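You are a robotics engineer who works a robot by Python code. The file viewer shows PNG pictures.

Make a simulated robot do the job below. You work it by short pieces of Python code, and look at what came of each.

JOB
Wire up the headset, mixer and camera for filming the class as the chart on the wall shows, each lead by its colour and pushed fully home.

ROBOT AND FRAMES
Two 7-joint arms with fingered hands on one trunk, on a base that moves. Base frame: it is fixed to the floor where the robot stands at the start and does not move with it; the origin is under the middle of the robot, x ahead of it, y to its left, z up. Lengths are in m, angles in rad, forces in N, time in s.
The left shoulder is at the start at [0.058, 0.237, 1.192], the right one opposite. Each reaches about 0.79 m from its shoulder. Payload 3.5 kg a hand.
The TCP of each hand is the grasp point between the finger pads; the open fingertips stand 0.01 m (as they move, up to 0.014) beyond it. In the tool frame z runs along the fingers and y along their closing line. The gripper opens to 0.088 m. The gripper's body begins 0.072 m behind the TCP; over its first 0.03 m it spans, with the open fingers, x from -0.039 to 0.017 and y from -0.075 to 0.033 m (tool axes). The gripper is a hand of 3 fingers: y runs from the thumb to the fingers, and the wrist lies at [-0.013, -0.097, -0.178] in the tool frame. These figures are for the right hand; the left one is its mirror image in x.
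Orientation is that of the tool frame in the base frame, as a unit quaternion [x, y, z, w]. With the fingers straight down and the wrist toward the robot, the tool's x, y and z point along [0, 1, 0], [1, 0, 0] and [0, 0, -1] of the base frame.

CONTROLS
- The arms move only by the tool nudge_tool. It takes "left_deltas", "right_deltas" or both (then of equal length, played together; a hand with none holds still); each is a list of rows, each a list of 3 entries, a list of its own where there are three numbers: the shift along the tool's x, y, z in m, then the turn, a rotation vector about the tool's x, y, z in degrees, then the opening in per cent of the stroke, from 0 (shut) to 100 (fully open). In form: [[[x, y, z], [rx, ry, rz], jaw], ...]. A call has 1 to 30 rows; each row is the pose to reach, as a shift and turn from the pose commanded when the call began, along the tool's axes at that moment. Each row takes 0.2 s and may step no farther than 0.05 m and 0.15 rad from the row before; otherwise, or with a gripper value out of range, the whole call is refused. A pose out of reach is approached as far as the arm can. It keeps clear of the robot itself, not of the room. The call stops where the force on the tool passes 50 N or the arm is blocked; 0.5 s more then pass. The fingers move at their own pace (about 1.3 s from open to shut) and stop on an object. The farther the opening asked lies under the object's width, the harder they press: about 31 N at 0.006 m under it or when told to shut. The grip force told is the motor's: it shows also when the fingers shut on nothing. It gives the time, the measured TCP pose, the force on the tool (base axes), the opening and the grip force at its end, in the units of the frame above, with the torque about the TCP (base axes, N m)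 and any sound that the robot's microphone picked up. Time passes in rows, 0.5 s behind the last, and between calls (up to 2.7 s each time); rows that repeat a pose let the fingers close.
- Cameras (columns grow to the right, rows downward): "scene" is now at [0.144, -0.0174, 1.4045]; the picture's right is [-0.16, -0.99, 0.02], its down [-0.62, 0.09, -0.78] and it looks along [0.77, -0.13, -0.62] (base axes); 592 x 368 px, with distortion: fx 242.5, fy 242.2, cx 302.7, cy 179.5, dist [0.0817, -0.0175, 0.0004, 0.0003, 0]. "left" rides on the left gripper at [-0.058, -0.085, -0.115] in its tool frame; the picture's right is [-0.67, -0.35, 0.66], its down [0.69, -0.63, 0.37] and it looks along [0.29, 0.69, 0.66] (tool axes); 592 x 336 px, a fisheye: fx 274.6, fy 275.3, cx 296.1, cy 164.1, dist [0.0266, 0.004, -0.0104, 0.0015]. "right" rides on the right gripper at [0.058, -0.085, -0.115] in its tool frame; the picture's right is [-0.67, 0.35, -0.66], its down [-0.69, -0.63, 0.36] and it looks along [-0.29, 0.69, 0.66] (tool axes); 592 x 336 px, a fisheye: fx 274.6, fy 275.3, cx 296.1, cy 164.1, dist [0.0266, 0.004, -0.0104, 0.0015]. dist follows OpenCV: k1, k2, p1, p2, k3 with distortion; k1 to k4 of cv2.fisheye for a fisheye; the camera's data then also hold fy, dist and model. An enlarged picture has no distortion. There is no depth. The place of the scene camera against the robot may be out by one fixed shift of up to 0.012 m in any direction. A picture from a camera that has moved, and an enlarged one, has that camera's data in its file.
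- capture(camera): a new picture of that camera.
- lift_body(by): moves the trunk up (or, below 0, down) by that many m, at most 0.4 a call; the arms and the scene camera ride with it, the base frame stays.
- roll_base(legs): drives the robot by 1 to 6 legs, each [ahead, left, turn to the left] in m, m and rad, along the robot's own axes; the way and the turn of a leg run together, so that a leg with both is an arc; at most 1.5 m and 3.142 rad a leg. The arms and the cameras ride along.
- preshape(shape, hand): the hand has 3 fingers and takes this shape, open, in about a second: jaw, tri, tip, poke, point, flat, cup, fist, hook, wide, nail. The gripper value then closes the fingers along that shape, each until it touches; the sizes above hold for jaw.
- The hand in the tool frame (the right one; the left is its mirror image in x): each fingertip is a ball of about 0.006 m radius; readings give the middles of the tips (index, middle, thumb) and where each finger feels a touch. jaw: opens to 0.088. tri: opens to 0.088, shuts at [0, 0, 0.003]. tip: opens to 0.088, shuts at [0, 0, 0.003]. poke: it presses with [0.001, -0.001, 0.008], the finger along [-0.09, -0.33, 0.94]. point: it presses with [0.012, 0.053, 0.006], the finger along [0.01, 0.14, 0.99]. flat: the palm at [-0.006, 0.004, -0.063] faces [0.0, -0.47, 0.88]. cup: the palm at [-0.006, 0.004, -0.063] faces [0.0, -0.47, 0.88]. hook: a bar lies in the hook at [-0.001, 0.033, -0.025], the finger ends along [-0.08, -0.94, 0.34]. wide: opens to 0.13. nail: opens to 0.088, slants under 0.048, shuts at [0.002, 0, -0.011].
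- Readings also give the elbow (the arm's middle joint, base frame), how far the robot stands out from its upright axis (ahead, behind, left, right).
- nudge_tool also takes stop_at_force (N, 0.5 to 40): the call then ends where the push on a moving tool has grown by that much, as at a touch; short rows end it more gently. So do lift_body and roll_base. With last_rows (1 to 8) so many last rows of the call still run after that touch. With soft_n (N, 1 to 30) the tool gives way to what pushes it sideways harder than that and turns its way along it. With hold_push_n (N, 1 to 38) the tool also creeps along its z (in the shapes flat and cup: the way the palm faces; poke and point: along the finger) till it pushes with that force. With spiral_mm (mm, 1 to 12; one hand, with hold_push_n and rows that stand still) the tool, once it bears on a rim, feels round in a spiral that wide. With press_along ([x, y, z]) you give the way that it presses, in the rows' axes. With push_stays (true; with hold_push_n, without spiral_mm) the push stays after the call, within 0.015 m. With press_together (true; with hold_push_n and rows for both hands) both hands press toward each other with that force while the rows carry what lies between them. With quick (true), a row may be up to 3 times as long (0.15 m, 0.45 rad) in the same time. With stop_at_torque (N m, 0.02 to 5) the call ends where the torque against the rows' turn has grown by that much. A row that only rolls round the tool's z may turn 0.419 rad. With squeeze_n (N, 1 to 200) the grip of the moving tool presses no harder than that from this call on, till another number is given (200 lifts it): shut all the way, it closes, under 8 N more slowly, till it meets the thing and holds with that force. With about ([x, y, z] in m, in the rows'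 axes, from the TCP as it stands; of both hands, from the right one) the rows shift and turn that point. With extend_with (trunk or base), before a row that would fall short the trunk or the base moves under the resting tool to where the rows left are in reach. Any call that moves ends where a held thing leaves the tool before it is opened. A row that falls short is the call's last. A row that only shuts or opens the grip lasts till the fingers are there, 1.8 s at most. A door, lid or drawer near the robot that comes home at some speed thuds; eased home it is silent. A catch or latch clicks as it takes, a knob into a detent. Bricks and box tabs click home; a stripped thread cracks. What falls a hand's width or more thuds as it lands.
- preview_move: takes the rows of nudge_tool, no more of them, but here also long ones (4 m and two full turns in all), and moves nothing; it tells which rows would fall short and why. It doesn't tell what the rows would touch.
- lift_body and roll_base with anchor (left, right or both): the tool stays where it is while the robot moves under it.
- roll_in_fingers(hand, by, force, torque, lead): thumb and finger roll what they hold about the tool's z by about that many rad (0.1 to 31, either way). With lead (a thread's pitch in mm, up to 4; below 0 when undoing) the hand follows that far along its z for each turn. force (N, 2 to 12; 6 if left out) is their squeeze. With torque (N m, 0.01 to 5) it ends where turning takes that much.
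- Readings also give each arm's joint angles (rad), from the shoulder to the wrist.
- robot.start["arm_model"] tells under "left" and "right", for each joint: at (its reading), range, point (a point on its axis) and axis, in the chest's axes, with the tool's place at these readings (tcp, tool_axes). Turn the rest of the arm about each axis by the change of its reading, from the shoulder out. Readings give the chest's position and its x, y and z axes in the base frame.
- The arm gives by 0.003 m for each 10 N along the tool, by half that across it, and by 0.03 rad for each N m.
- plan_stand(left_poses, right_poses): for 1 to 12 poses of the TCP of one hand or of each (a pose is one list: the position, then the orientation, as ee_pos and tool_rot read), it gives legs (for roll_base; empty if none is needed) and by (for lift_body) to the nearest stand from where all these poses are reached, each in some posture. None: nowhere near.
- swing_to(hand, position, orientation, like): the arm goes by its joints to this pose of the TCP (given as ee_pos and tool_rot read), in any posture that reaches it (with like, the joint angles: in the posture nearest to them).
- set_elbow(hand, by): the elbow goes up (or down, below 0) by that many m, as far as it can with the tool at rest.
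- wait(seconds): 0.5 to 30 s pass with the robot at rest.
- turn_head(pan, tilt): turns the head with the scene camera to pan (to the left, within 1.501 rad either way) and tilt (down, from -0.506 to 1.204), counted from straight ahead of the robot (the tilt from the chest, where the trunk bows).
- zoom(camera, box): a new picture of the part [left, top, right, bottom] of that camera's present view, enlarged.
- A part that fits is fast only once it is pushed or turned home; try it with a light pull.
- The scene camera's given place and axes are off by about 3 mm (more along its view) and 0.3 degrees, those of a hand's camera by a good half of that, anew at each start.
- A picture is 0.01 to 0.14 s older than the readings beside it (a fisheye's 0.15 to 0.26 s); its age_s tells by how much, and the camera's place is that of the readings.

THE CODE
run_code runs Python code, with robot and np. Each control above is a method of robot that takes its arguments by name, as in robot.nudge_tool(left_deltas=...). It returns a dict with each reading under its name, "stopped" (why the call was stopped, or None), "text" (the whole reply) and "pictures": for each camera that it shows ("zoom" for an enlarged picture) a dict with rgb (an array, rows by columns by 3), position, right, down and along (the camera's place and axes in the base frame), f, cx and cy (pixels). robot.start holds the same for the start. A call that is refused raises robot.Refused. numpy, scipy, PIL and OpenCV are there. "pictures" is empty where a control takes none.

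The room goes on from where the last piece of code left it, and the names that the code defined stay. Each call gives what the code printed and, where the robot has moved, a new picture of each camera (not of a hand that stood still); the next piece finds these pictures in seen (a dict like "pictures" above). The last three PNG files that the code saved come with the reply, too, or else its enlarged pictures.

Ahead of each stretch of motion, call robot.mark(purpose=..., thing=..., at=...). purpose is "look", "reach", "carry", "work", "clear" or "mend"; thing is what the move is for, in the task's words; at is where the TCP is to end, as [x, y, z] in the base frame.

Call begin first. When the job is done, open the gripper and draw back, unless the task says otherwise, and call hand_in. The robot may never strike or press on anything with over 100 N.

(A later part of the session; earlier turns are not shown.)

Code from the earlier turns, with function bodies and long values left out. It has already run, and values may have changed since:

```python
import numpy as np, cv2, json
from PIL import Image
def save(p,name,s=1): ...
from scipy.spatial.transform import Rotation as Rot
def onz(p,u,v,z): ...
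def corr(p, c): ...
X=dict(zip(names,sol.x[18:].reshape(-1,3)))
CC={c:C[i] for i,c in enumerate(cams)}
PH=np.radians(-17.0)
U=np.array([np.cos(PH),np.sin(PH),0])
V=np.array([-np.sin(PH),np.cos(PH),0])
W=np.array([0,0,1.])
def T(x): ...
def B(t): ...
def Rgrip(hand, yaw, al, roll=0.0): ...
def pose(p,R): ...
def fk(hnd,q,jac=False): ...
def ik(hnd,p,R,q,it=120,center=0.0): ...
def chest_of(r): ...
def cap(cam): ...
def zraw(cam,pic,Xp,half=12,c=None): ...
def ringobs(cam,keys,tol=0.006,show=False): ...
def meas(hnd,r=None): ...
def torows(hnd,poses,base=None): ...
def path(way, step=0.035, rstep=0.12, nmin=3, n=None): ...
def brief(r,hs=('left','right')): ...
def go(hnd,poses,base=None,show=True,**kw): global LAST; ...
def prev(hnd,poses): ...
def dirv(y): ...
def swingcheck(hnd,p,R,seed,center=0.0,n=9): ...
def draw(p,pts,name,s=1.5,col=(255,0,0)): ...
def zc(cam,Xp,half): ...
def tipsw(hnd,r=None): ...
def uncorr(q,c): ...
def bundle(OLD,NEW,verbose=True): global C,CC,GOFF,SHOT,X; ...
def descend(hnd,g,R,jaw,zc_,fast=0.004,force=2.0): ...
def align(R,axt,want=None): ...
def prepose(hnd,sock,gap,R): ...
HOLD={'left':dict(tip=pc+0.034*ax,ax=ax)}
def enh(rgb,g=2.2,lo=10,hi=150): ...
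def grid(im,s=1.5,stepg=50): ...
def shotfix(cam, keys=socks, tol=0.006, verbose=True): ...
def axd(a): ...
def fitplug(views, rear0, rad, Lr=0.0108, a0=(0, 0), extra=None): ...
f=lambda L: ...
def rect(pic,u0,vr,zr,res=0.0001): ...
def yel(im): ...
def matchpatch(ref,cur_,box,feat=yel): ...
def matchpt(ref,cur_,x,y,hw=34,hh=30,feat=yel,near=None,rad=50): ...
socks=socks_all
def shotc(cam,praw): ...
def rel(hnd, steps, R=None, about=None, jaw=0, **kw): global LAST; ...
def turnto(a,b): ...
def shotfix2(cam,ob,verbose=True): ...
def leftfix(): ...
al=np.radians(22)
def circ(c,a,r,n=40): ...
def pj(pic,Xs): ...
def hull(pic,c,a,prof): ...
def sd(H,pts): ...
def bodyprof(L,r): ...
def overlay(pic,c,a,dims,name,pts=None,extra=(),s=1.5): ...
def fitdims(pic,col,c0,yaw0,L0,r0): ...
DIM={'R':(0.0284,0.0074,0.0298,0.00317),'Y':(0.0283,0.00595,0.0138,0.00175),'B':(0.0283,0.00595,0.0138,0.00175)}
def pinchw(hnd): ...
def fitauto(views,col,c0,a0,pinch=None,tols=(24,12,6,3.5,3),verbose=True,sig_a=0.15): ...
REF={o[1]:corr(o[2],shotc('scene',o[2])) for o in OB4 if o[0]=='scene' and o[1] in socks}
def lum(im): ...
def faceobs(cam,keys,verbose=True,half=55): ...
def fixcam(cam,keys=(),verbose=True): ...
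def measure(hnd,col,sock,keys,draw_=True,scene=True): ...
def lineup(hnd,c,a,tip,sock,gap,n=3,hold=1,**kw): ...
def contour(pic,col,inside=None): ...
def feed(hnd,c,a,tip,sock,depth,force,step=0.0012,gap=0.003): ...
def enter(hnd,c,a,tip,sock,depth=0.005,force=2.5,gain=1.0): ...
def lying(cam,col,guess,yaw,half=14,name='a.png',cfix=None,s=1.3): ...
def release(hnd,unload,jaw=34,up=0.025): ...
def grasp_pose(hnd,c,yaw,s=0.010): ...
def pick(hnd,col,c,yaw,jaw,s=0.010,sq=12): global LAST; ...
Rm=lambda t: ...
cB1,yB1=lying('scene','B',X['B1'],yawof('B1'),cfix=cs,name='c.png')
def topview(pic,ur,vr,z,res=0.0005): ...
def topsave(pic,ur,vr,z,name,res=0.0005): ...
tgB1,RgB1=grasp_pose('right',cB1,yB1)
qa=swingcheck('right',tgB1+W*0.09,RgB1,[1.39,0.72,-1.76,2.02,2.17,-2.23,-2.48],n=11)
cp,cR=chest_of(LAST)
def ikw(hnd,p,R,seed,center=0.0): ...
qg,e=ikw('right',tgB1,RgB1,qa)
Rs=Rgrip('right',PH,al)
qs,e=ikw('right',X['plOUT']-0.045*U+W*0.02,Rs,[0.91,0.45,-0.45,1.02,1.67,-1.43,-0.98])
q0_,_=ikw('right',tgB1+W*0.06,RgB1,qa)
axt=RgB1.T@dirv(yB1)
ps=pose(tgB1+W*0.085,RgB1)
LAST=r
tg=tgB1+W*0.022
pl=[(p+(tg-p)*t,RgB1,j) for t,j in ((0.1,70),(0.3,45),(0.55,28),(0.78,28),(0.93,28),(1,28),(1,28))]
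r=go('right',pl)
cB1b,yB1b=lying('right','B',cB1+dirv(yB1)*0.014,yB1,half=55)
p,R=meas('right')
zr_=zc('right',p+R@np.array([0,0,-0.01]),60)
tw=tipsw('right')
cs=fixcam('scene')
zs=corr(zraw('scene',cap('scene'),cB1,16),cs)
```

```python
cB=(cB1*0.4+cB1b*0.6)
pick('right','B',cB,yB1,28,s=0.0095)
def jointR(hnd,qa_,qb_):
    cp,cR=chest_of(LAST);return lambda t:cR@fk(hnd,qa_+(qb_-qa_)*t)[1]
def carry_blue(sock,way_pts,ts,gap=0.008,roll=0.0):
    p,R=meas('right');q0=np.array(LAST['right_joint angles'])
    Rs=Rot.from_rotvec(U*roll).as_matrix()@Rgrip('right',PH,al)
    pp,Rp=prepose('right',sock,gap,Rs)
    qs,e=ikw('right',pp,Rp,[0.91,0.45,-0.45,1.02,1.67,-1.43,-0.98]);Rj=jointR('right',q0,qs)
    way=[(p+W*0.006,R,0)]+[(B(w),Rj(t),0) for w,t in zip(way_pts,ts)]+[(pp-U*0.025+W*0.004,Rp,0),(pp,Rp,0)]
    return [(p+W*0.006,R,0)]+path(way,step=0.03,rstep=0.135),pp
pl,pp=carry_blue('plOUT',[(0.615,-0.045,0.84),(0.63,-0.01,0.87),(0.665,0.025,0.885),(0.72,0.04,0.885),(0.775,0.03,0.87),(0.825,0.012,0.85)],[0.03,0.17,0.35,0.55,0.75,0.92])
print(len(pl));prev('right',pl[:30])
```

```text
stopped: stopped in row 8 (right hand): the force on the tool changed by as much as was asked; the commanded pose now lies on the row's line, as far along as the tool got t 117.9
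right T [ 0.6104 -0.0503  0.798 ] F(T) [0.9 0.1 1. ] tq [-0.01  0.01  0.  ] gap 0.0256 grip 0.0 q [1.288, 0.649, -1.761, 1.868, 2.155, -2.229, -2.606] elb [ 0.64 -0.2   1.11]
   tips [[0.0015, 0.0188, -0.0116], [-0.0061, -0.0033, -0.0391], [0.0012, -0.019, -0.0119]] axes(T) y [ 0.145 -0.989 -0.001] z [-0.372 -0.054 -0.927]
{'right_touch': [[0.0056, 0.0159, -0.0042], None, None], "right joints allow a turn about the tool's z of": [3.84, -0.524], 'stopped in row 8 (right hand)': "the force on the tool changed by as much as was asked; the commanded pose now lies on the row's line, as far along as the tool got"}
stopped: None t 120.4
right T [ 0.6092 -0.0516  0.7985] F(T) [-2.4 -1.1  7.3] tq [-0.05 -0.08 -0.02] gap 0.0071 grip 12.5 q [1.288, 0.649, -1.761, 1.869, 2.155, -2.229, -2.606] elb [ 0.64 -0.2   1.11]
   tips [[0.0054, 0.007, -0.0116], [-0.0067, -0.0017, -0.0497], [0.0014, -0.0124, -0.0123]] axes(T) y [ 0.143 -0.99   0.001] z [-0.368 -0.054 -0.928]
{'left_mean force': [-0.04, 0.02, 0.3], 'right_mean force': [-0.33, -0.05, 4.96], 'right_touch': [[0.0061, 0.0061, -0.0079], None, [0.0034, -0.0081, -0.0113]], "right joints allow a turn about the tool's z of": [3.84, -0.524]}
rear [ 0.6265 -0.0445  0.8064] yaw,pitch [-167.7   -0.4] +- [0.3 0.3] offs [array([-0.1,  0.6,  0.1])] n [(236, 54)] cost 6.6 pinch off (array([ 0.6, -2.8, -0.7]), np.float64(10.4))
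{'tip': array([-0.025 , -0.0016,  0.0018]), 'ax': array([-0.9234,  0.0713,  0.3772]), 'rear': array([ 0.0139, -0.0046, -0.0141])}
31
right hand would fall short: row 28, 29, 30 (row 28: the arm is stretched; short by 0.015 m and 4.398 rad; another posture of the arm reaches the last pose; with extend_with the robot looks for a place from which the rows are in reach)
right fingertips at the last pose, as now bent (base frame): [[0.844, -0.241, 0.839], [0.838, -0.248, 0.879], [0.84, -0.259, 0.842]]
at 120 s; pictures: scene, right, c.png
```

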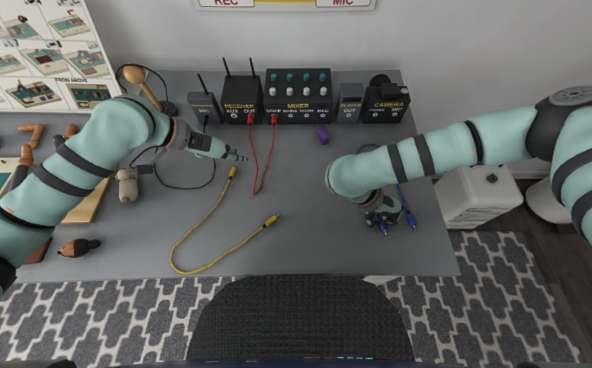

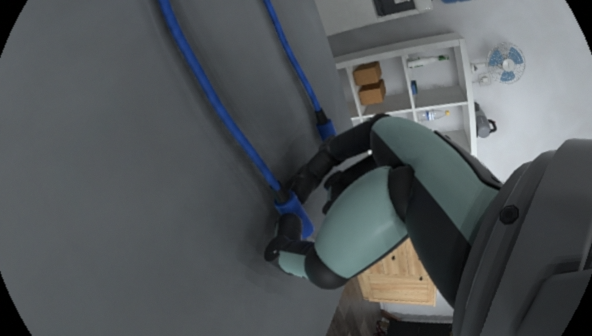

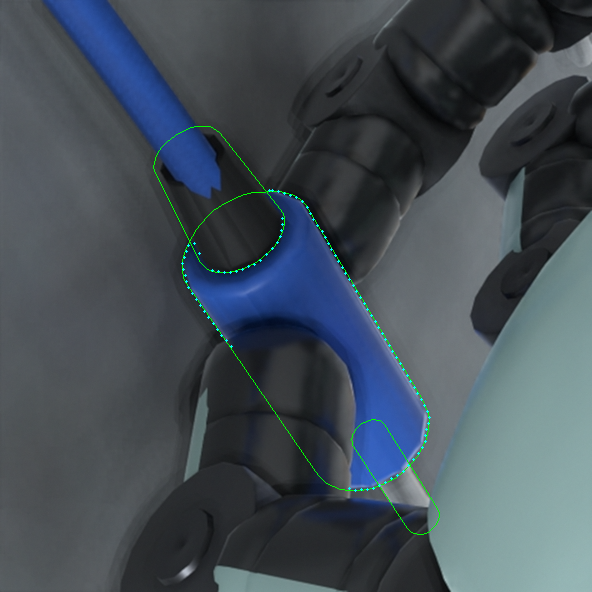

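```python
robot.mark(purpose='carry',thing='the blue lead plug to the player OUT socket',at=pp.tolist())
prev('right',pl[:19])
r=go('right',pl[:19])
zs=corr(robot.zoom(camera='scene',box=[290,110,450,260])['pictures']['zoom'],cs);save(zs,'a.png',1.4)
prev('right',pl[19:])
```

```text
every row is in reach
right fingertips at the last pose, as now bent (base frame): [[0.709, -0.178, 0.884], [0.7, -0.174, 0.923], [0.723, -0.186, 0.894]]
stopped: None t 124.7
right T [0.7422 0.0424 0.8797] F(T) [0.  0.6 0.7] tq [0.   0.   0.02] gap 0.0072 grip 4.5 q [1.246, 0.904, -1.358, 1.874, 1.876, -1.244, -1.442] elb [ 0.61 -0.26  1.14]
   tips [[0.0035, 0.0081, -0.011], [-0.0067, -0.0017, -0.0497], [0.0027, -0.0119, -0.0118]] axes(T) y [-0.823  0.337 -0.458] z [ 0.532  0.171 -0.829]
{'right_touch': [[0.0036, 0.0042, -0.0098], None, [0.0028, -0.0079, -0.0112]], "right joints allow a turn about the tool's z of": [2.793, -3.665]}
every row is in reach
right fingertips at the last pose, as now bent (base frame): [[0.854, -0.246, 0.84], [0.846, -0.253, 0.879], [0.847, -0.264, 0.841]]
at 125 s; pictures: scene, right, a.png
```

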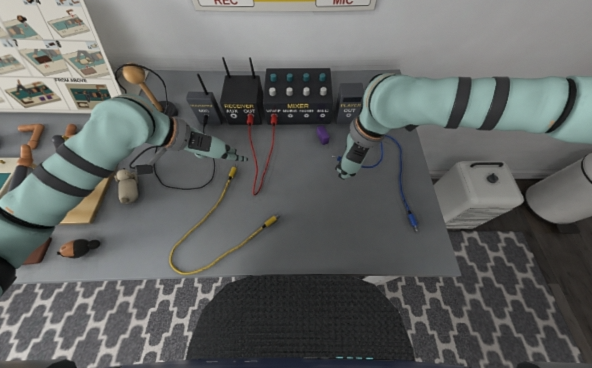

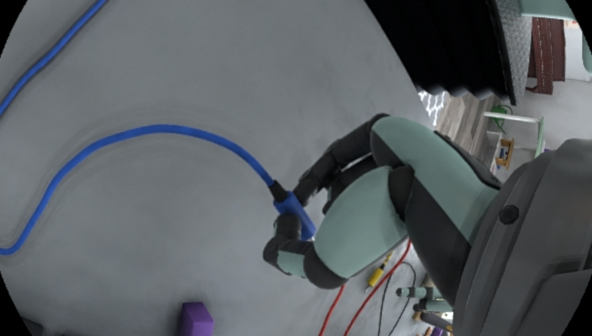

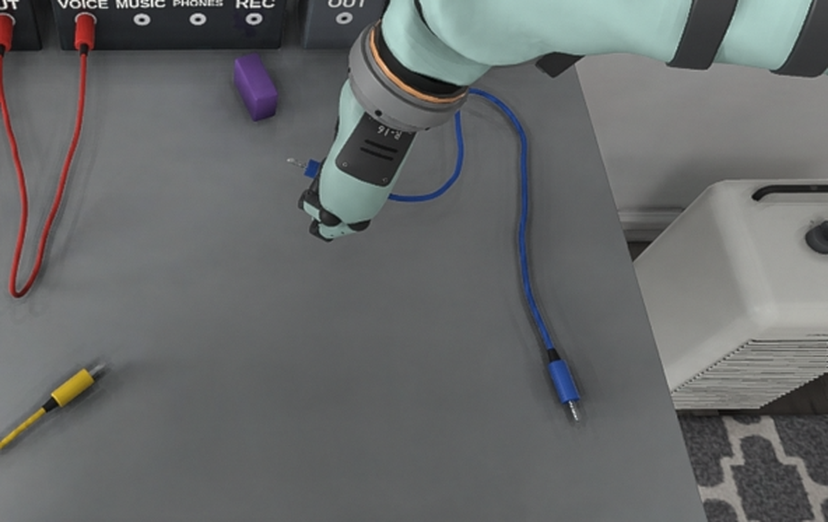

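```python
def rehold(hnd,col):
    p,R=meas(hnd);pw=pinchw(hnd);zh=zc(hnd,pw,48);L,r_,Lp,rp=DIM[col]
    c,a,info=fitauto([(zh,4,0.0007)],col,p+R@HOLD[hnd]['rear'],R@HOLD[hnd]['ax'],pinch=pw)
    HOLD[hnd]=dict(tip=R.T@(c+a*(L+Lp)-p),ax=R.T@a,rear=R.T@(c-p));print(HOLD[hnd])
rehold('right','B')
p,R=meas('right');q0=np.array(LAST['right_joint angles'])
pp,Rp=prepose('right','plOUT',0.008,Rgrip('right',PH,al));pp[2]+=0.001
qs,e=ikw('right',pp,Rp,[0.91,0.45,-0.45,1.02,1.67,-1.43,-0.98]);Rj=jointR('right',q0,qs)
pl=path([(p,R,0),(B([0.785,0.03,0.87]),Rj(0.4),0),(B([0.83,0.012,0.85]),Rj(0.82),0),(pp-U*0.022+W*0.003,Rp,0),(pp,Rp,0)],step=0.025)
r=go('right',pl+[pl[-1]]*2)
c,a,tip=measure('right','B','plOUT',['plOUT','camPH'])
```

```text
rear [0.734  0.0268 0.8871] yaw,pitch [69.4  6.4] +- [0.2 0.6] offs [array([ 0.1, -0. ,  0. ])] n [(200, 63)] cost 8.9 pinch off (array([-0.3,  0.1, -0.1]), np.float64(10.8))
{'tip': array([-0.027 , -0.0029, -0.0025]), 'ax': array([-0.9673, -0.0245,  0.2526]), 'rear': array([ 0.0137, -0.0019, -0.0132])}
stopped: None t 128.1
right T [0.895  0.006  0.8296] F(T) [-0.1  0.2  0.1] tq [-0.04 -0.   -0.01] gap 0.0058 grip 5.8 q [1.107, 0.686, -1.131, 1.068, 2.121, -0.997, -1.138] elb [ 0.62 -0.22  1.08]
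   tips [[0.0035, 0.0071, -0.0096], [-0.0067, -0.0017, -0.0497], [0.0023, -0.0133, -0.0104]] axes(T) y [-0.032  0.999  0.002] z [ 0.252  0.01  -0.968]
{'left_mean force': [-0.11, 0.17, 0.04], 'right_mean force': [0.71, -0.19, -0.27], 'right_touch': [[0.0032, 0.0032, -0.0089], None, [0.0028, -0.008, -0.0104]], "right joints allow a turn about the tool's z of": [0.524, -0.698]}
right face ties 2 median shift (v,z) mm [ 3.5 -1.4] [0.  0.1]
right rings 1 fix [ 0.9  3.6  0.8 -1.2  2.1  1.3] cost 3.9
rear [0.877  0.003  0.8378] yaw,pitch [4.1 3.7] +- [5.9 6.9] offs [array([-0.,  0.,  0.])] n [(12, 0)] cost 0.9 pinch off (array([ 0.1, -0.4, -0.4]), np.float64(12.7))
scene rings 5 fix [ 0.1 -0.4  0.2  0.6 -0.1  0.4] cost 0.2
rear [0.8786 0.0021 0.8394] yaw,pitch [4.2 1.6] +- [0.5 1.5] offs [array([-0. ,  0.1,  0.1]), array([ 0. , -0.1,  0. ])] n [(10, 0), (99, 37)] cost 5.4 pinch off (array([-0. ,  0.6, -1.5]), np.float64(11.2))
tip->socket mm (u,v,z) [ 5.7 -1.2 -1. ]
at 128 s; pictures: scene, right, a.png, b.png
```

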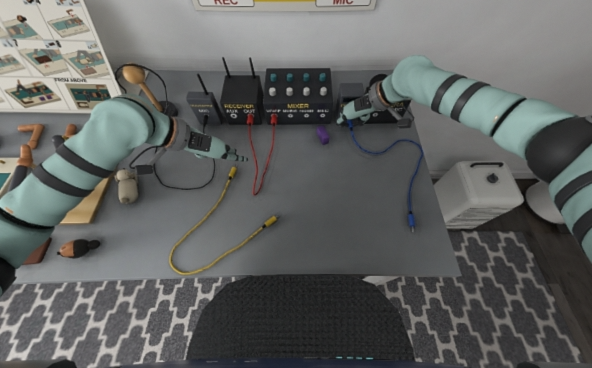

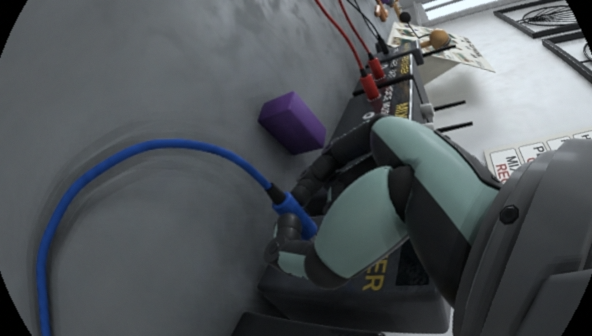

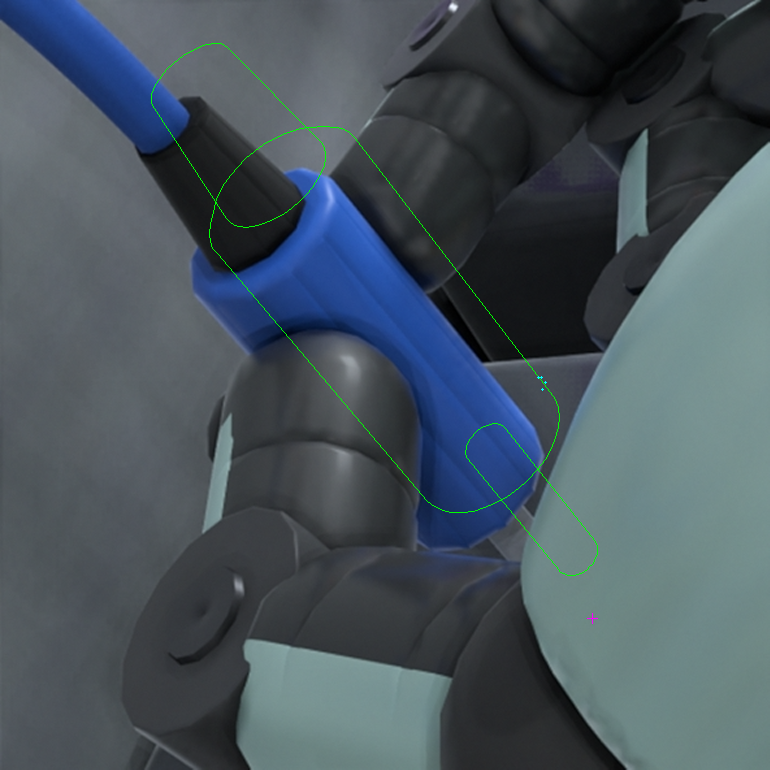

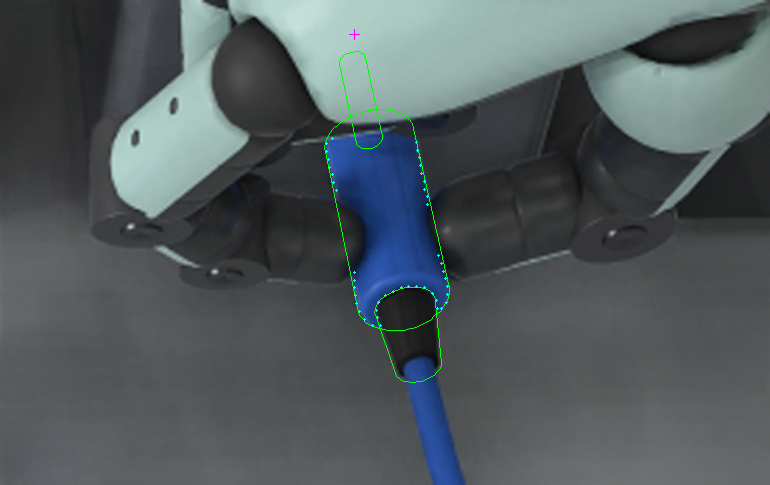

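```python
def contour(pic,col,inside=None):
    r_,g_,b_=[pic['rgb'][...,i].astype(np.float32) for i in range(3)]
    s={'R':r_-np.maximum(g_,b_),'Y':np.minimum(r_,g_)-b_,'B':b_-r_}[col];s=cv2.GaussianBlur(s,(0,0),0.8)
    fg=np.percentile(s[s>max(25,0.45*s.max())],45);bg=np.median(s[s<0.3*fg])
    m=(s>bg+0.42*(fg-bg)).astype(np.uint8)
    m=cv2.morphologyEx(m,cv2.MORPH_OPEN,np.ones((3,3),np.uint8))
    if inside is not None:
        n,lab=cv2.connectedComponents(m);cand=[]
        for i in range(1,n):
            ys,xs=np.nonzero(lab==i)
            if len(xs)>60 and (sd(inside,np.c_[xs,ys][::7].astype(float))<0).mean()>0.45: cand.append((len(xs),i))
        big=max(cand)[0];m=np.isin(lab,[i for n_,i in cand if n_>0.08*big]).astype(np.uint8)
    cs,_=cv2.findContours(m,cv2.RETR_LIST,cv2.CHAIN_APPROX_NONE)
    q=np.vstack([c[:,0,:] for c in cs if len(c)>20]).astype(float);H,Wd=m.shape
    return q[(q[:,0]>1)&(q[:,0]<Wd-2)&(q[:,1]>1)&(q[:,1]<H-2)]
pic=cap('right');z=zraw('right',pic,B([0.9263,-0.005,0.865]),70)
t=T(X['plOUT']);vr=(t[1]-0.05,t[1]+0.04);zr=(0.795,0.92)
a_=rect(REF['plOUT'],t[0],vr,zr,0.0002);b_=rect(corr(z,CC['right']),t[0],vr,zr,0.0002)
Image.fromarray(np.hstack([a_,b_])).save('a.png')
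ob=ringobs('right',socks,tol=0.009,show=True)
z2_=zraw('right',pic,B([0.9263,0.15,0.85]),35)
draw(corr(z2_,CC['right']),[X[k] for k in socks],'b.png',s=1.3)
Image.fromarray(np.hstack([a_,b_])).save('a.png')
```

```text
right MUSIC [-1.7 -4.6] 14.3
at 128 s; pictures: b.png, a.png
```

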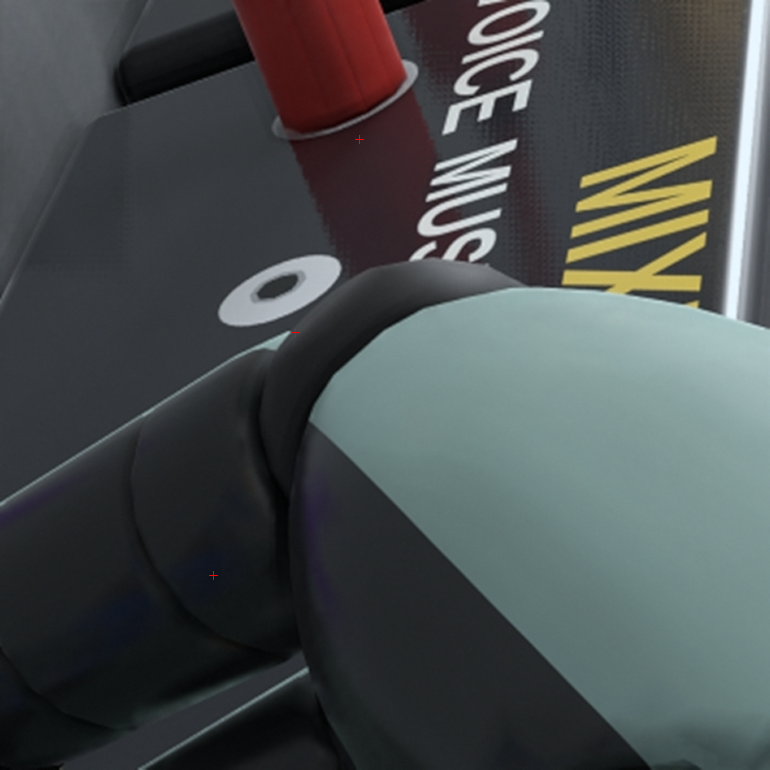

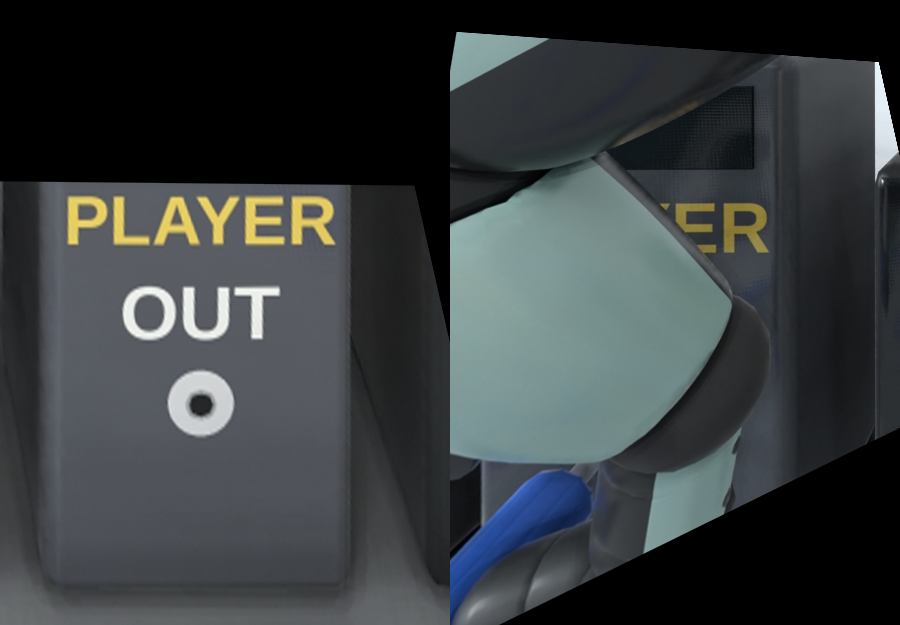

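```python
CC['right']=CC['right']+np.array([1.0,4.0,0.5,-0.5,1.0,0.5])*1e-3
p,R=meas('right');HOLD['right']['ax']=R.T@axd(np.radians([3,1]));HOLD['right']['rear']=R.T@(B([0.8786,0.0021,0.838])-p)
c,a,tip=measure('right','B','plOUT',['plOUT','MUSIC'])
```

```text
right face ties 23 median shift (v,z) mm [ 0.8 -0.6] [0.5 0.3]
right rings 1 fix [ 0.3 -0.1  0.6 -0.2  1.   0.8] cost 0.7
rear [0.8809 0.0005 0.8377] yaw,pitch [4.9 1.9] +- [0.3 0.4] offs [array([ 0. , -0.2, -0. ])] n [(237, 62)] cost 11.8 pinch off (array([-0.2,  2.2,  0.2]), np.float64(9.2))
scene rings 5 fix [ 0.1 -0.4  0.2  0.6 -0.1  0.4] cost 0.2
rear [0.881  0.0011 0.8371] yaw,pitch [4.6 2.2] +- [0.2 0.3] offs [array([ 0.2, -0.3,  0.2]), array([-0.2,  0.2, -0.2])] n [(238, 62), (97, 37)] cost 17.5 pinch off (array([-0.2,  1.7,  0.8]), np.float64(9.0))
tip->socket mm (u,v,z) [ 3.3 -0.4  0.8]
at 128 s; pictures: a.png, b.png
```

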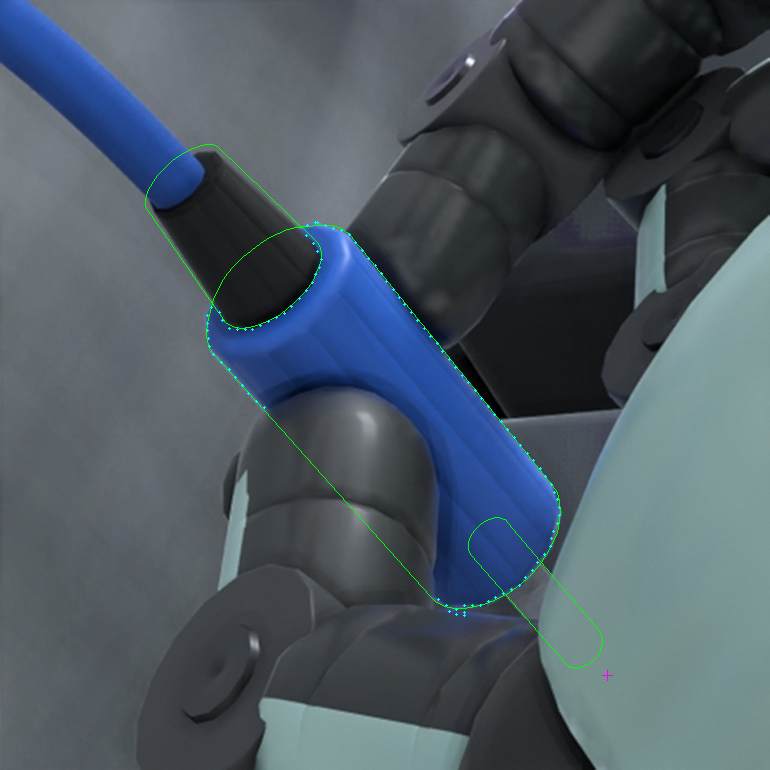

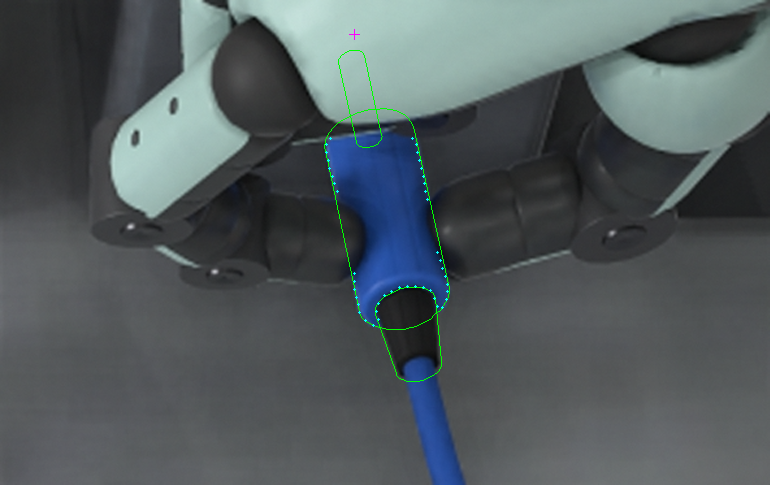

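```python
a_h=a.copy();a_h[2]=0;a_h/=np.linalg.norm(a_h)
robot.mark(purpose='work',thing='the blue lead plug into the player OUT socket',at=(meas('right')[0]+0.017*U).tolist())
r=enter('right',c,a_h,tip,'plOUT',depth=0.005,force=3)
c,a,tip=measure('right','B','plOUT',['plOUT','MUSIC'])
```

```text
stopped: stopped in row 7 (right hand): the force on the tool changed by as much as was asked; the commanded pose now lies on the row's line, as far along as the tool got t 130.5
right T [0.902  0.008  0.8299] F(T) [-1.1  0.7 -0.8] tq [-0.02 -0.01  0.03] gap 0.0059 grip 9.6 q [1.119, 0.679, -1.147, 1.066, 2.07, -0.941, -1.054] elb [ 0.62 -0.21  1.08]
   tips [[0.0035, 0.0071, -0.0096], [-0.0067, -0.0017, -0.0497], [0.0032, -0.0121, -0.0124]] axes(T) y [ 0.048  0.999 -0.001] z [ 0.25  -0.013 -0.968]
{'right_touch': [[0.0008, 0.0031, -0.0083], None, [0.003, -0.0086, -0.0097]], "right joints allow a turn about the tool's z of": [0.349, -0.698], 'stopped in row 7 (right hand)': "the force on the tool changed by as much as was asked; the commanded pose now lies on the row's line, as far along as the tool got"}
right face ties 32 median shift (v,z) mm [ 3.  -0.6] [0.7 0.3]
right rings 2 fix [ 0.3  0.7  0.9 -0.7  0.7  1.1] cost 1.4
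rear [0.888  0.0045 0.8397] yaw,pitch [-0.6 -0.5] +- [0.3 0.4] offs [array([ 0. , -0.1,  0.1])] n [(232, 63)] cost 6.7 pinch off (array([-0. ,  1. , -1.5]), np.float64(9.8))
scene rings 5 fix [ 0.1 -0.3  0.1  0.6 -0.1  0.3] cost 0.2
rear [0.888 0.005 0.839] yaw,pitch [-1.  -0.1] +- [0.2 0.3] offs [array([ 0.3, -0.1,  0.4]), array([-0.3,  0.1, -0.3])] n [(233, 63), (106, 39)] cost 13.6 pinch off (array([ 0. ,  0.6, -0.8]), np.float64(9.8))
tip->socket mm (u,v,z) [-3.8 -0.2  0.6]
at 131 s; pictures: scene, right, a.png, b.png
```

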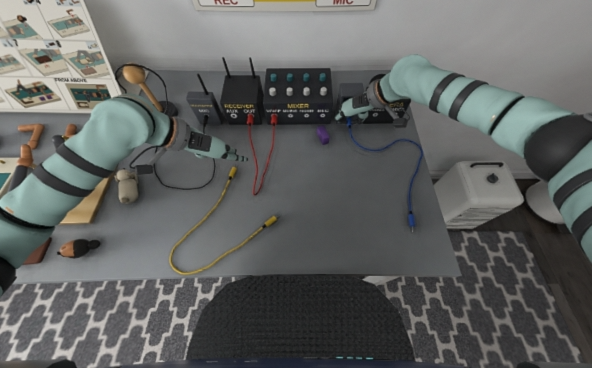

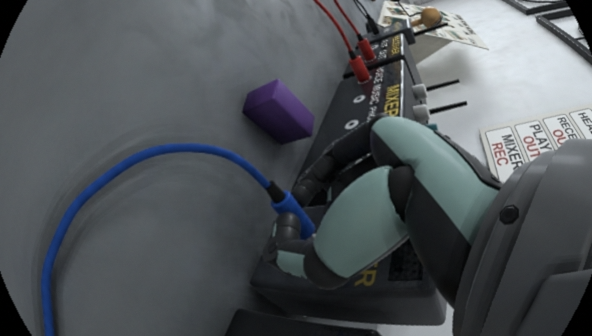

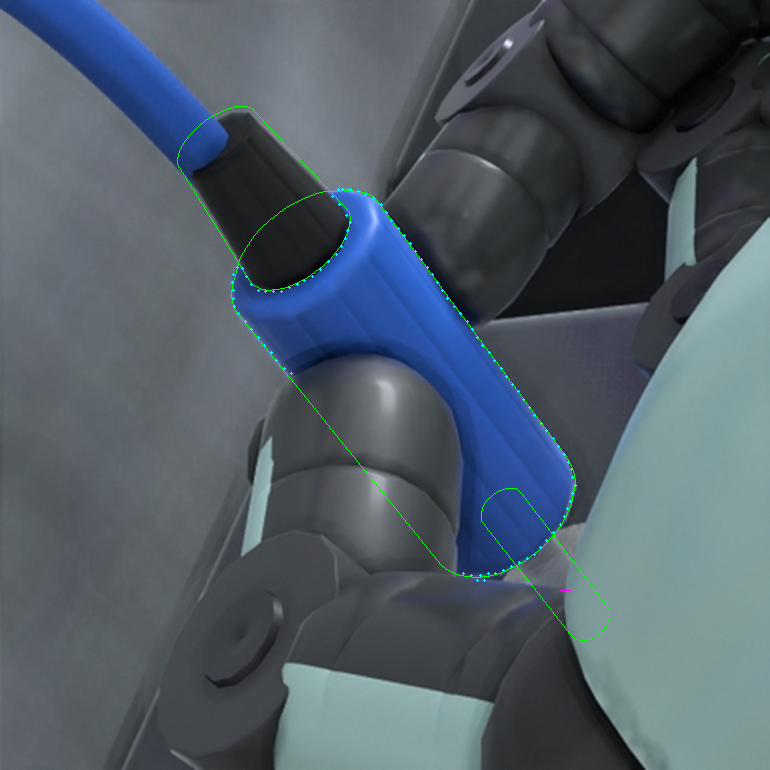

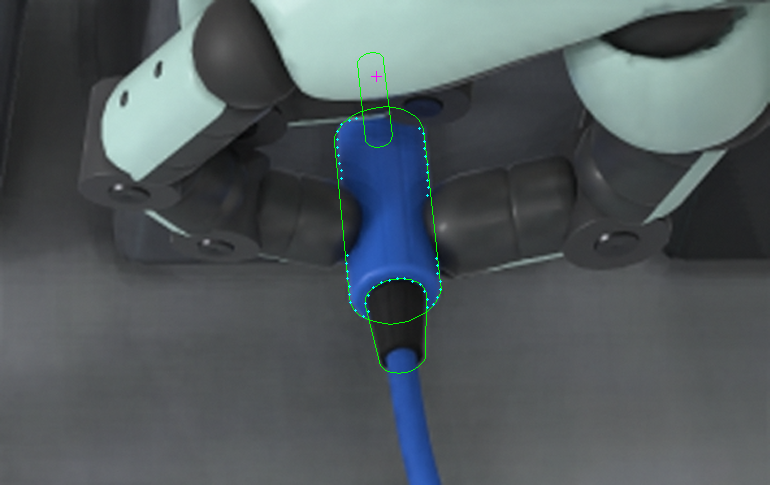

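```python
p,R=meas('right');pw=pinchw('right')
steps=[(U*0.001*i,-V*np.radians(8)*np.clip((i-3)/5,0,1)) for i in range(1,16)]
r=rel('right',steps,about=pw-p,stop_at_force=16,squeeze_n=22)
print(r.get('heard'))
p,R=meas('right');HOLD['right']['ax']=R.T@U;HOLD['right']['rear']=R.T@(pinchw('right')-0.010*U-p)
c,a,tip=measure('right','B','plOUT',['plOUT','MUSIC'])
```

```text
stopped: None t 133.9
right T [0.9147 0.007  0.8324] F(T) [-11.2   1.5  -0.6] tq [-0.01 -0.06  0.07] gap 0.0061 grip 22.0 q [1.084, 0.689, -1.127, 1.112, 1.948, -0.803, -1.121] elb [ 0.61 -0.22  1.08]
   tips [[0.0023, 0.0071, -0.0115], [-0.0071, -0.0016, -0.051], [0.0046, -0.0117, -0.0114]] axes(T) y [ 0.048  0.999 -0.002] z [ 0.38  -0.02  -0.925]
{'right_touch': [[0.0008, 0.0039, -0.0095], None, [0.0043, -0.0085, -0.01]], "right joints allow a turn about the tool's z of": [0.349, -0.873], 'heard': 'snap'}
snap
right face ties 38 median shift (v,z) mm [-0.6  0.3] [0.2 0.1]
right rings 2 fix [-0.1 -0.4  0.3 -0.1  0.   0.4] cost 0.9
rear [0.8955 0.004  0.8398] yaw,pitch [-0.7  0.3] +- [0.3 0.3] offs [array([-0. , -0.1, -0. ])] n [(231, 69)] cost 5.4 pinch off (array([0. , 1.3, 0.6]), np.float64(13.1))
scene rings 6 fix [ 0.2 -0.4  0.6  0.5 -0.4  0.5] cost 1.1
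rear [0.8962 0.0051 0.839 ] yaw,pitch [-1.2  0.9] +- [0.2 0.3] offs [array([ 0.1, -0.5,  0.1]), array([-0.1,  0.5, -0.2])] n [(232, 70), (77, 39)] cost 12.6 pinch off (array([-0. ,  0.2,  1.3]), np.float64(12.4))
tip->socket mm (u,v,z) [-12.   -0.2  -0.1]
at 134 s; pictures: scene, right, a.png, b.png
```

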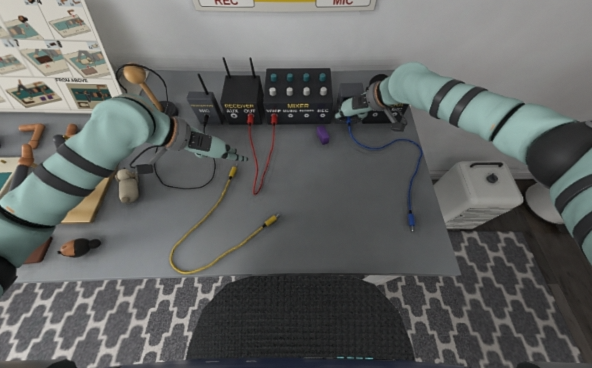

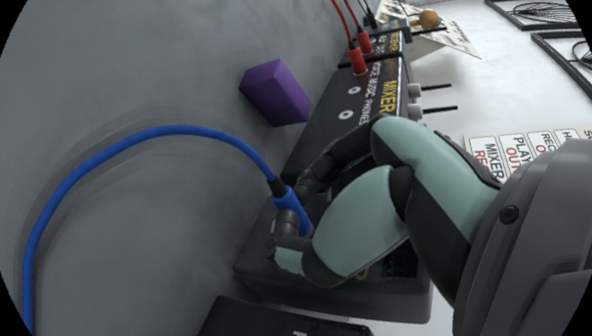

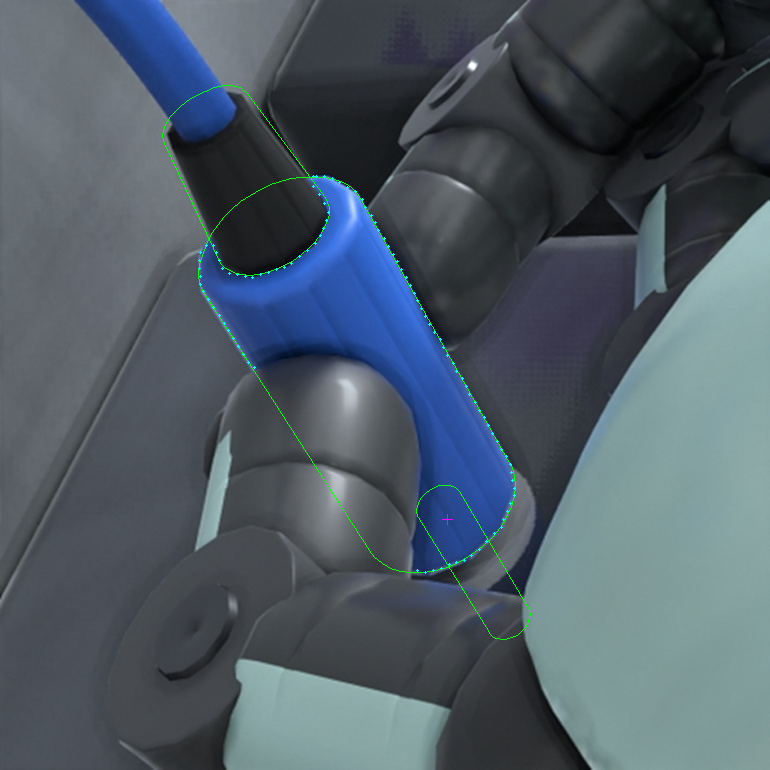

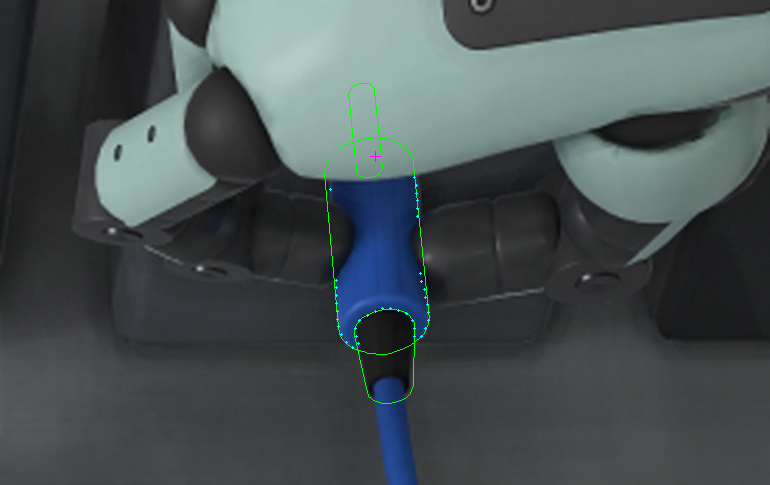

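```python
p,R=meas('right')
r=robot.nudge_tool(right_deltas=[[[0,0,0],[0,0,0],0]]*6,hold_push_n=19,squeeze_n=200,press_along=(R.T@U).tolist());LAST=r;brief(r,('right',))
c,a,tip=measure('right','B','plOUT',['plOUT','MUSIC'])
```

```text
stopped: None t 135.3
right T [0.9165 0.0078 0.832 ] F(T) [-18.8  -0.4   0.7] tq [-0.01 -0.08  0.06] gap 0.0055 grip 31.2 q [1.087, 0.679, -1.121, 1.087, 1.96, -0.815, -1.136] elb [ 0.61 -0.22  1.07]
   tips [[0.0023, 0.0071, -0.0115], [-0.0071, -0.0016, -0.051], [0.0046, -0.0113, -0.0118]] axes(T) y [0.043 0.999 0.004] z [ 0.381 -0.013 -0.924]
{'left_mean force': [-0.08, 0.28, 0.15], 'right_mean force': [-14.32, 4.94, 0.11], 'right_touch': [[0.0005, 0.0033, -0.0074], None, [0.0044, -0.0081, -0.009]], "right joints allow a turn about the tool's z of": [0.349, -0.873]}
right face ties 37 median shift (v,z) mm [1.5 0. ] [0.3 0.1]
right rings 2 fix [-0.2  0.3  0.3 -0.5 -0.   0.5] cost 0.8
rear [0.8978 0.0045 0.8396] yaw,pitch [-0.4 -0. ] +- [0.3 0.3] offs [array([-0. , -0.1,  0.1])] n [(230, 70)] cost 6.0 pinch off (array([ 0. ,  1.2, -1. ]), np.float64(13.2))
scene rings 5 fix [ 0.1 -0.3  0.2  0.5 -0.1  0.3] cost 0.2
rear [0.898  0.0051 0.839 ] yaw,pitch [-0.9  0.4] +- [0.2 0.3] offs [array([ 0.2, -0.3,  0.3]), array([-0.2,  0.2, -0.3])] n [(231, 70), (78, 39)] cost 12.2 pinch off (array([ 0. ,  0.7, -0.5]), np.float64(13.0))
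tip->socket mm (u,v,z) [-13.8  -0.5   0.2]
at 135 s; pictures: scene, a.png, b.png
```

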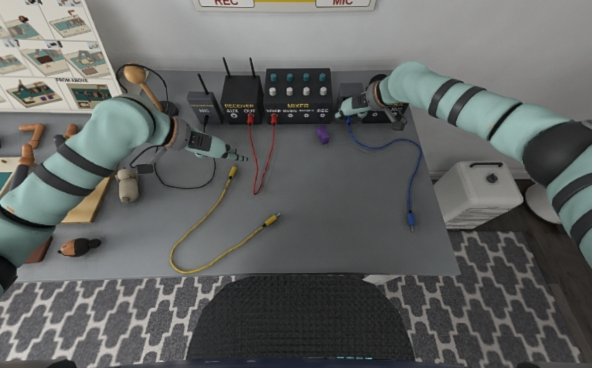

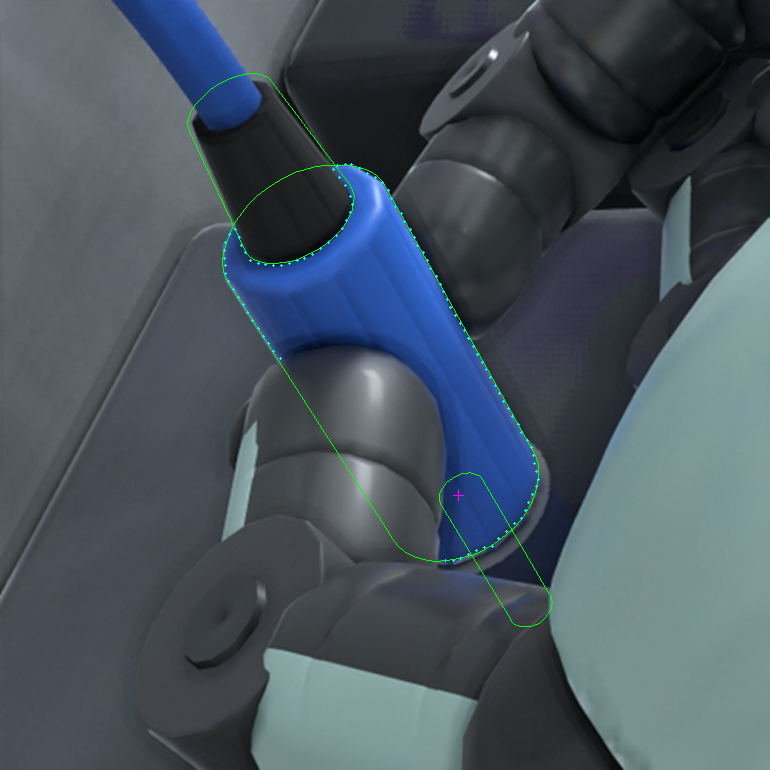

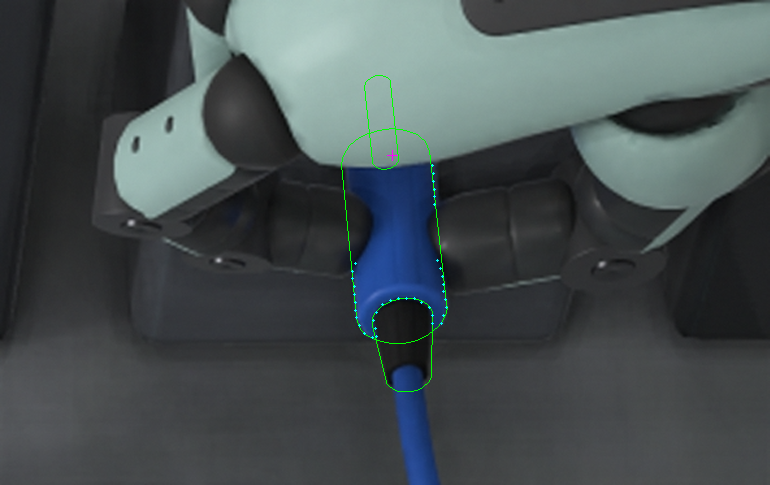

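```python
cs=fixcam('scene');sc=corr(cap('scene'),cs)
cB2,yB2=lying('scene','B',onz(sc,411,219,0.8055),PH+np.radians(182),cfix=cs,name='b.png',s=1)
DIM['K']=DIM['Y']
zk=corr(zraw('scene',cap('scene'),X['txMIC']-U*0.015,8),cs)
zk2=dict(zk);zk2['rgb']=enh(zk['rgb'],hi=170)
overlay(zk2,X['txMIC']-U*0.0283,U,DIM['K'],'a.png',s=1.6)
Image.fromarray(np.vstack([np.array(Image.open('a.png')),grid(zk2['rgb'],1.6)])).save('a.png')
tgB2,RgB2=grasp_pose('right',cB2,yB2,0.009);print(T(tgB2))
```

```text
scene rings 5 fix [ 0.1 -0.3  0.2  0.5 -0.1  0.3] cost 0.2
scene B rear [ 0.6381 -0.1212  0.8054] yaw(T) 173.4
[ 0.6238 -0.1196  0.7963]
at 135 s; pictures: b.png, a.png
```

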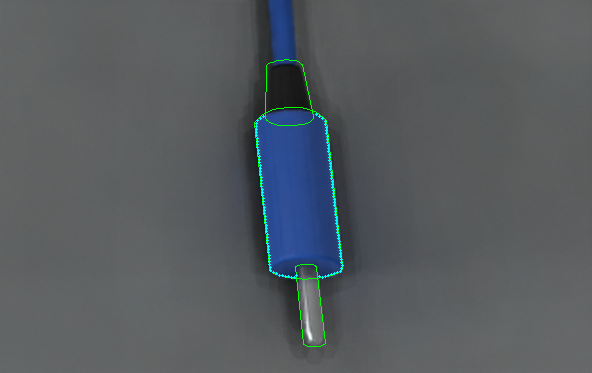

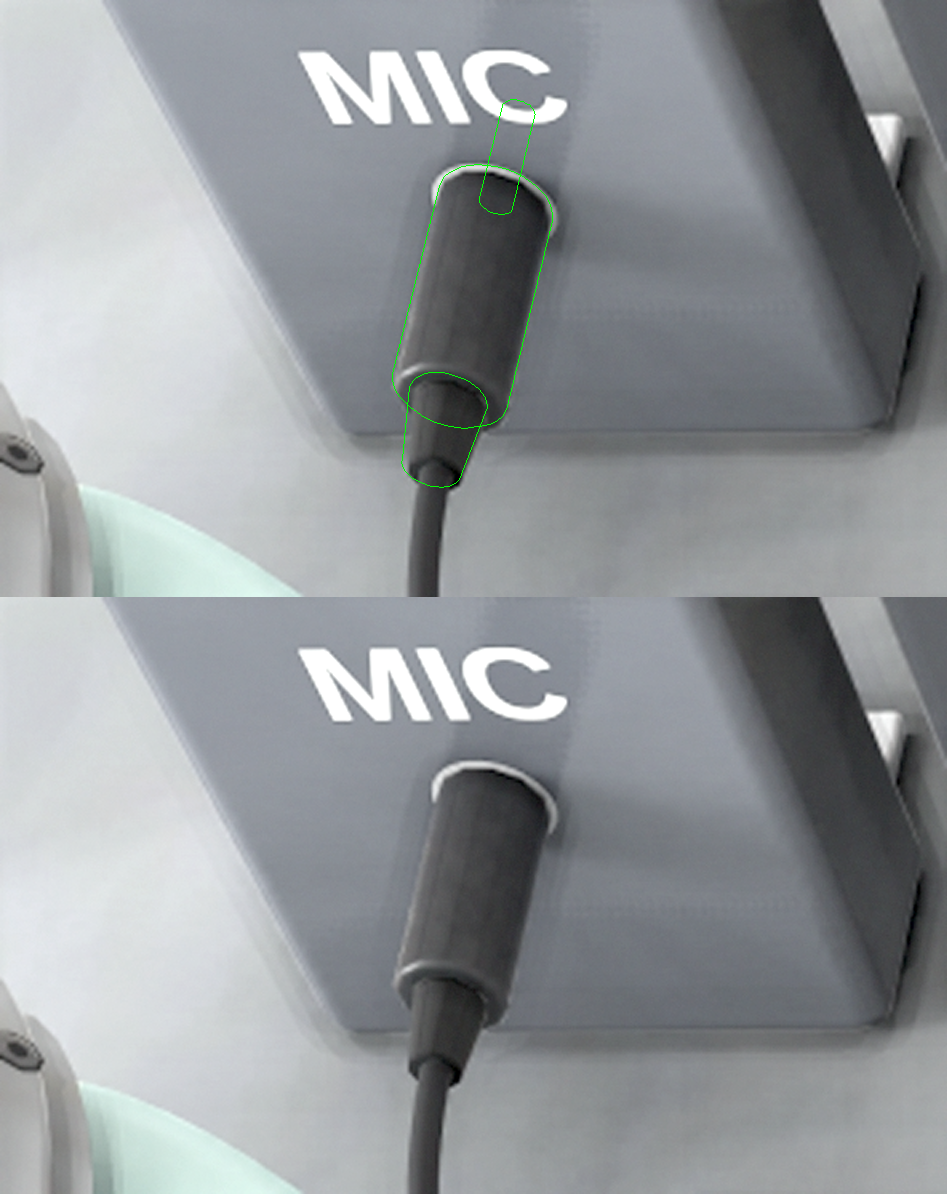

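```python
robot.mark(purpose='clear',thing='the blue lead plug',at=B([0.89,0.007,0.87]).tolist())
r=release('right',0.003,jaw=28,up=0.035)
p,R=meas('right');q0=np.array(LAST['right_joint angles'])
hov=tgB2+W*0.022
qb,e=ikw('right',hov,RgB2,[1.3,0.9,-1.7,1.95,2.15,-2.25,-2.4]);print(qb.round(2),e)
Rj=jointR('right',q0,qb)
way=[(p,R,28)]+[(B(w),Rj(t),28) for w,t in zip([(0.85,0.0,0.885),(0.77,-0.015,0.89),(0.70,-0.05,0.88),(0.65,-0.095,0.86)],[0.18,0.42,0.66,0.87])]+[(hov+W*0.018,RgB2,28),(hov,RgB2,28)]
pl=path(way,step=0.035,rstep=0.135);print(len(pl))
rows=torows('right',pl);print(max(np.linalg.norm(x[1]) for x in rows))
prev('right',pl[:30])
```

```text
stopped: None t 137.9
right T [0.9056 0.0054 0.8678] F(T) [0.1 0.1 0.4] tq [-0.02 -0.03  0.03] gap 0.0249 grip 0.0 q [1.117, 0.791, -1.143, 1.281, 1.901, -0.813, -0.969] elb [ 0.61 -0.24  1.09]
   tips [[0.0008, 0.0185, -0.0106], [-0.0078, -0.0026, -0.0404], [0.0017, -0.0188, -0.0118]] axes(T) y [0.051 0.999 0.003] z [ 0.38  -0.017 -0.925]
{"right joints allow a turn about the tool's z of": [0.349, -3.491]}
[ 1.23  0.91 -1.64  1.88  2.23 -2.25 -2.63] 6.729300852873528e-05
27
176.32078514689283
every row is in reach
right fingertips at the last pose, as now bent (base frame): [[0.559, -0.314, 0.825], [0.572, -0.295, 0.856], [0.576, -0.28, 0.827]]
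at 138 s; pictures: scene, right
```

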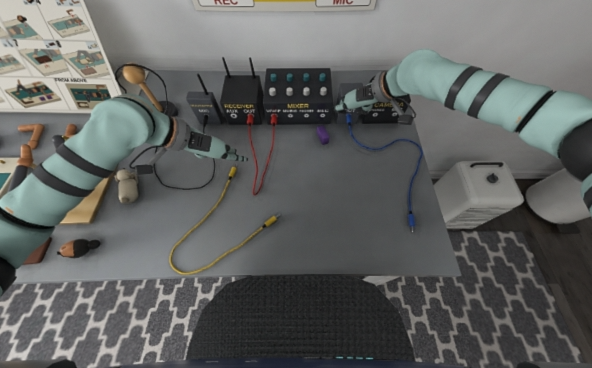

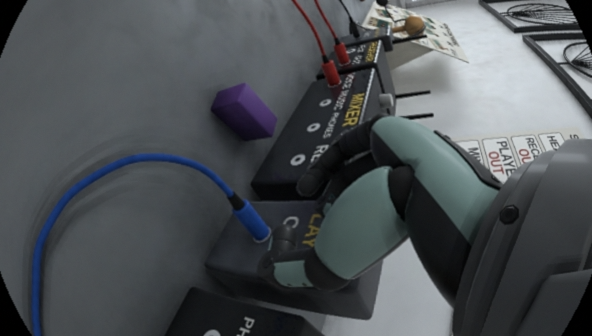

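```python
robot.mark(purpose='reach',thing='the other blue lead plug',at=tgB2.tolist())
r=go('right',pl)
cB2b,yB2b=lying('right','B',cB2+dirv(yB2)*0.014,yB2,half=55,name='b.png',s=1)
cs=fixcam('scene')
zk=corr(zraw('scene',cap('scene'),X['plOUT']-U*0.015,8),cs)
zk2=dict(zk);zk2['rgb']=enh(zk['rgb'],hi=170)
overlay(zk2,X['plOUT']-U*0.0283,U,DIM['K'],'a.png',s=1.6)
```

```text
stopped: None t 143.7
right T [ 0.6229 -0.1179  0.8175] F(T) [-0.2  0.2  0.7] tq [-0.   -0.02 -0.01] gap 0.0249 grip 0.1 q [1.126, 0.906, -1.529, 1.887, 2.253, -2.381, -2.534] elb [ 0.6  -0.27  1.1 ]
   tips [[0.0008, 0.0185, -0.0106], [-0.0078, -0.0026, -0.0404], [0.0017, -0.0188, -0.0118]] axes(T) y [-0.121 -0.993 -0.006] z [-0.367  0.05  -0.929]
{"right joints allow a turn about the tool's z of": [1.396, -0.524]}
right B rear [ 0.6299 -0.1182  0.8054] yaw(T) 173.1
scene rings 6 fix [ 0.1 -0.3  0.2  0.6 -0.   0.3] cost 0.3
at 144 s; pictures: scene, right, b.png, a.png
```

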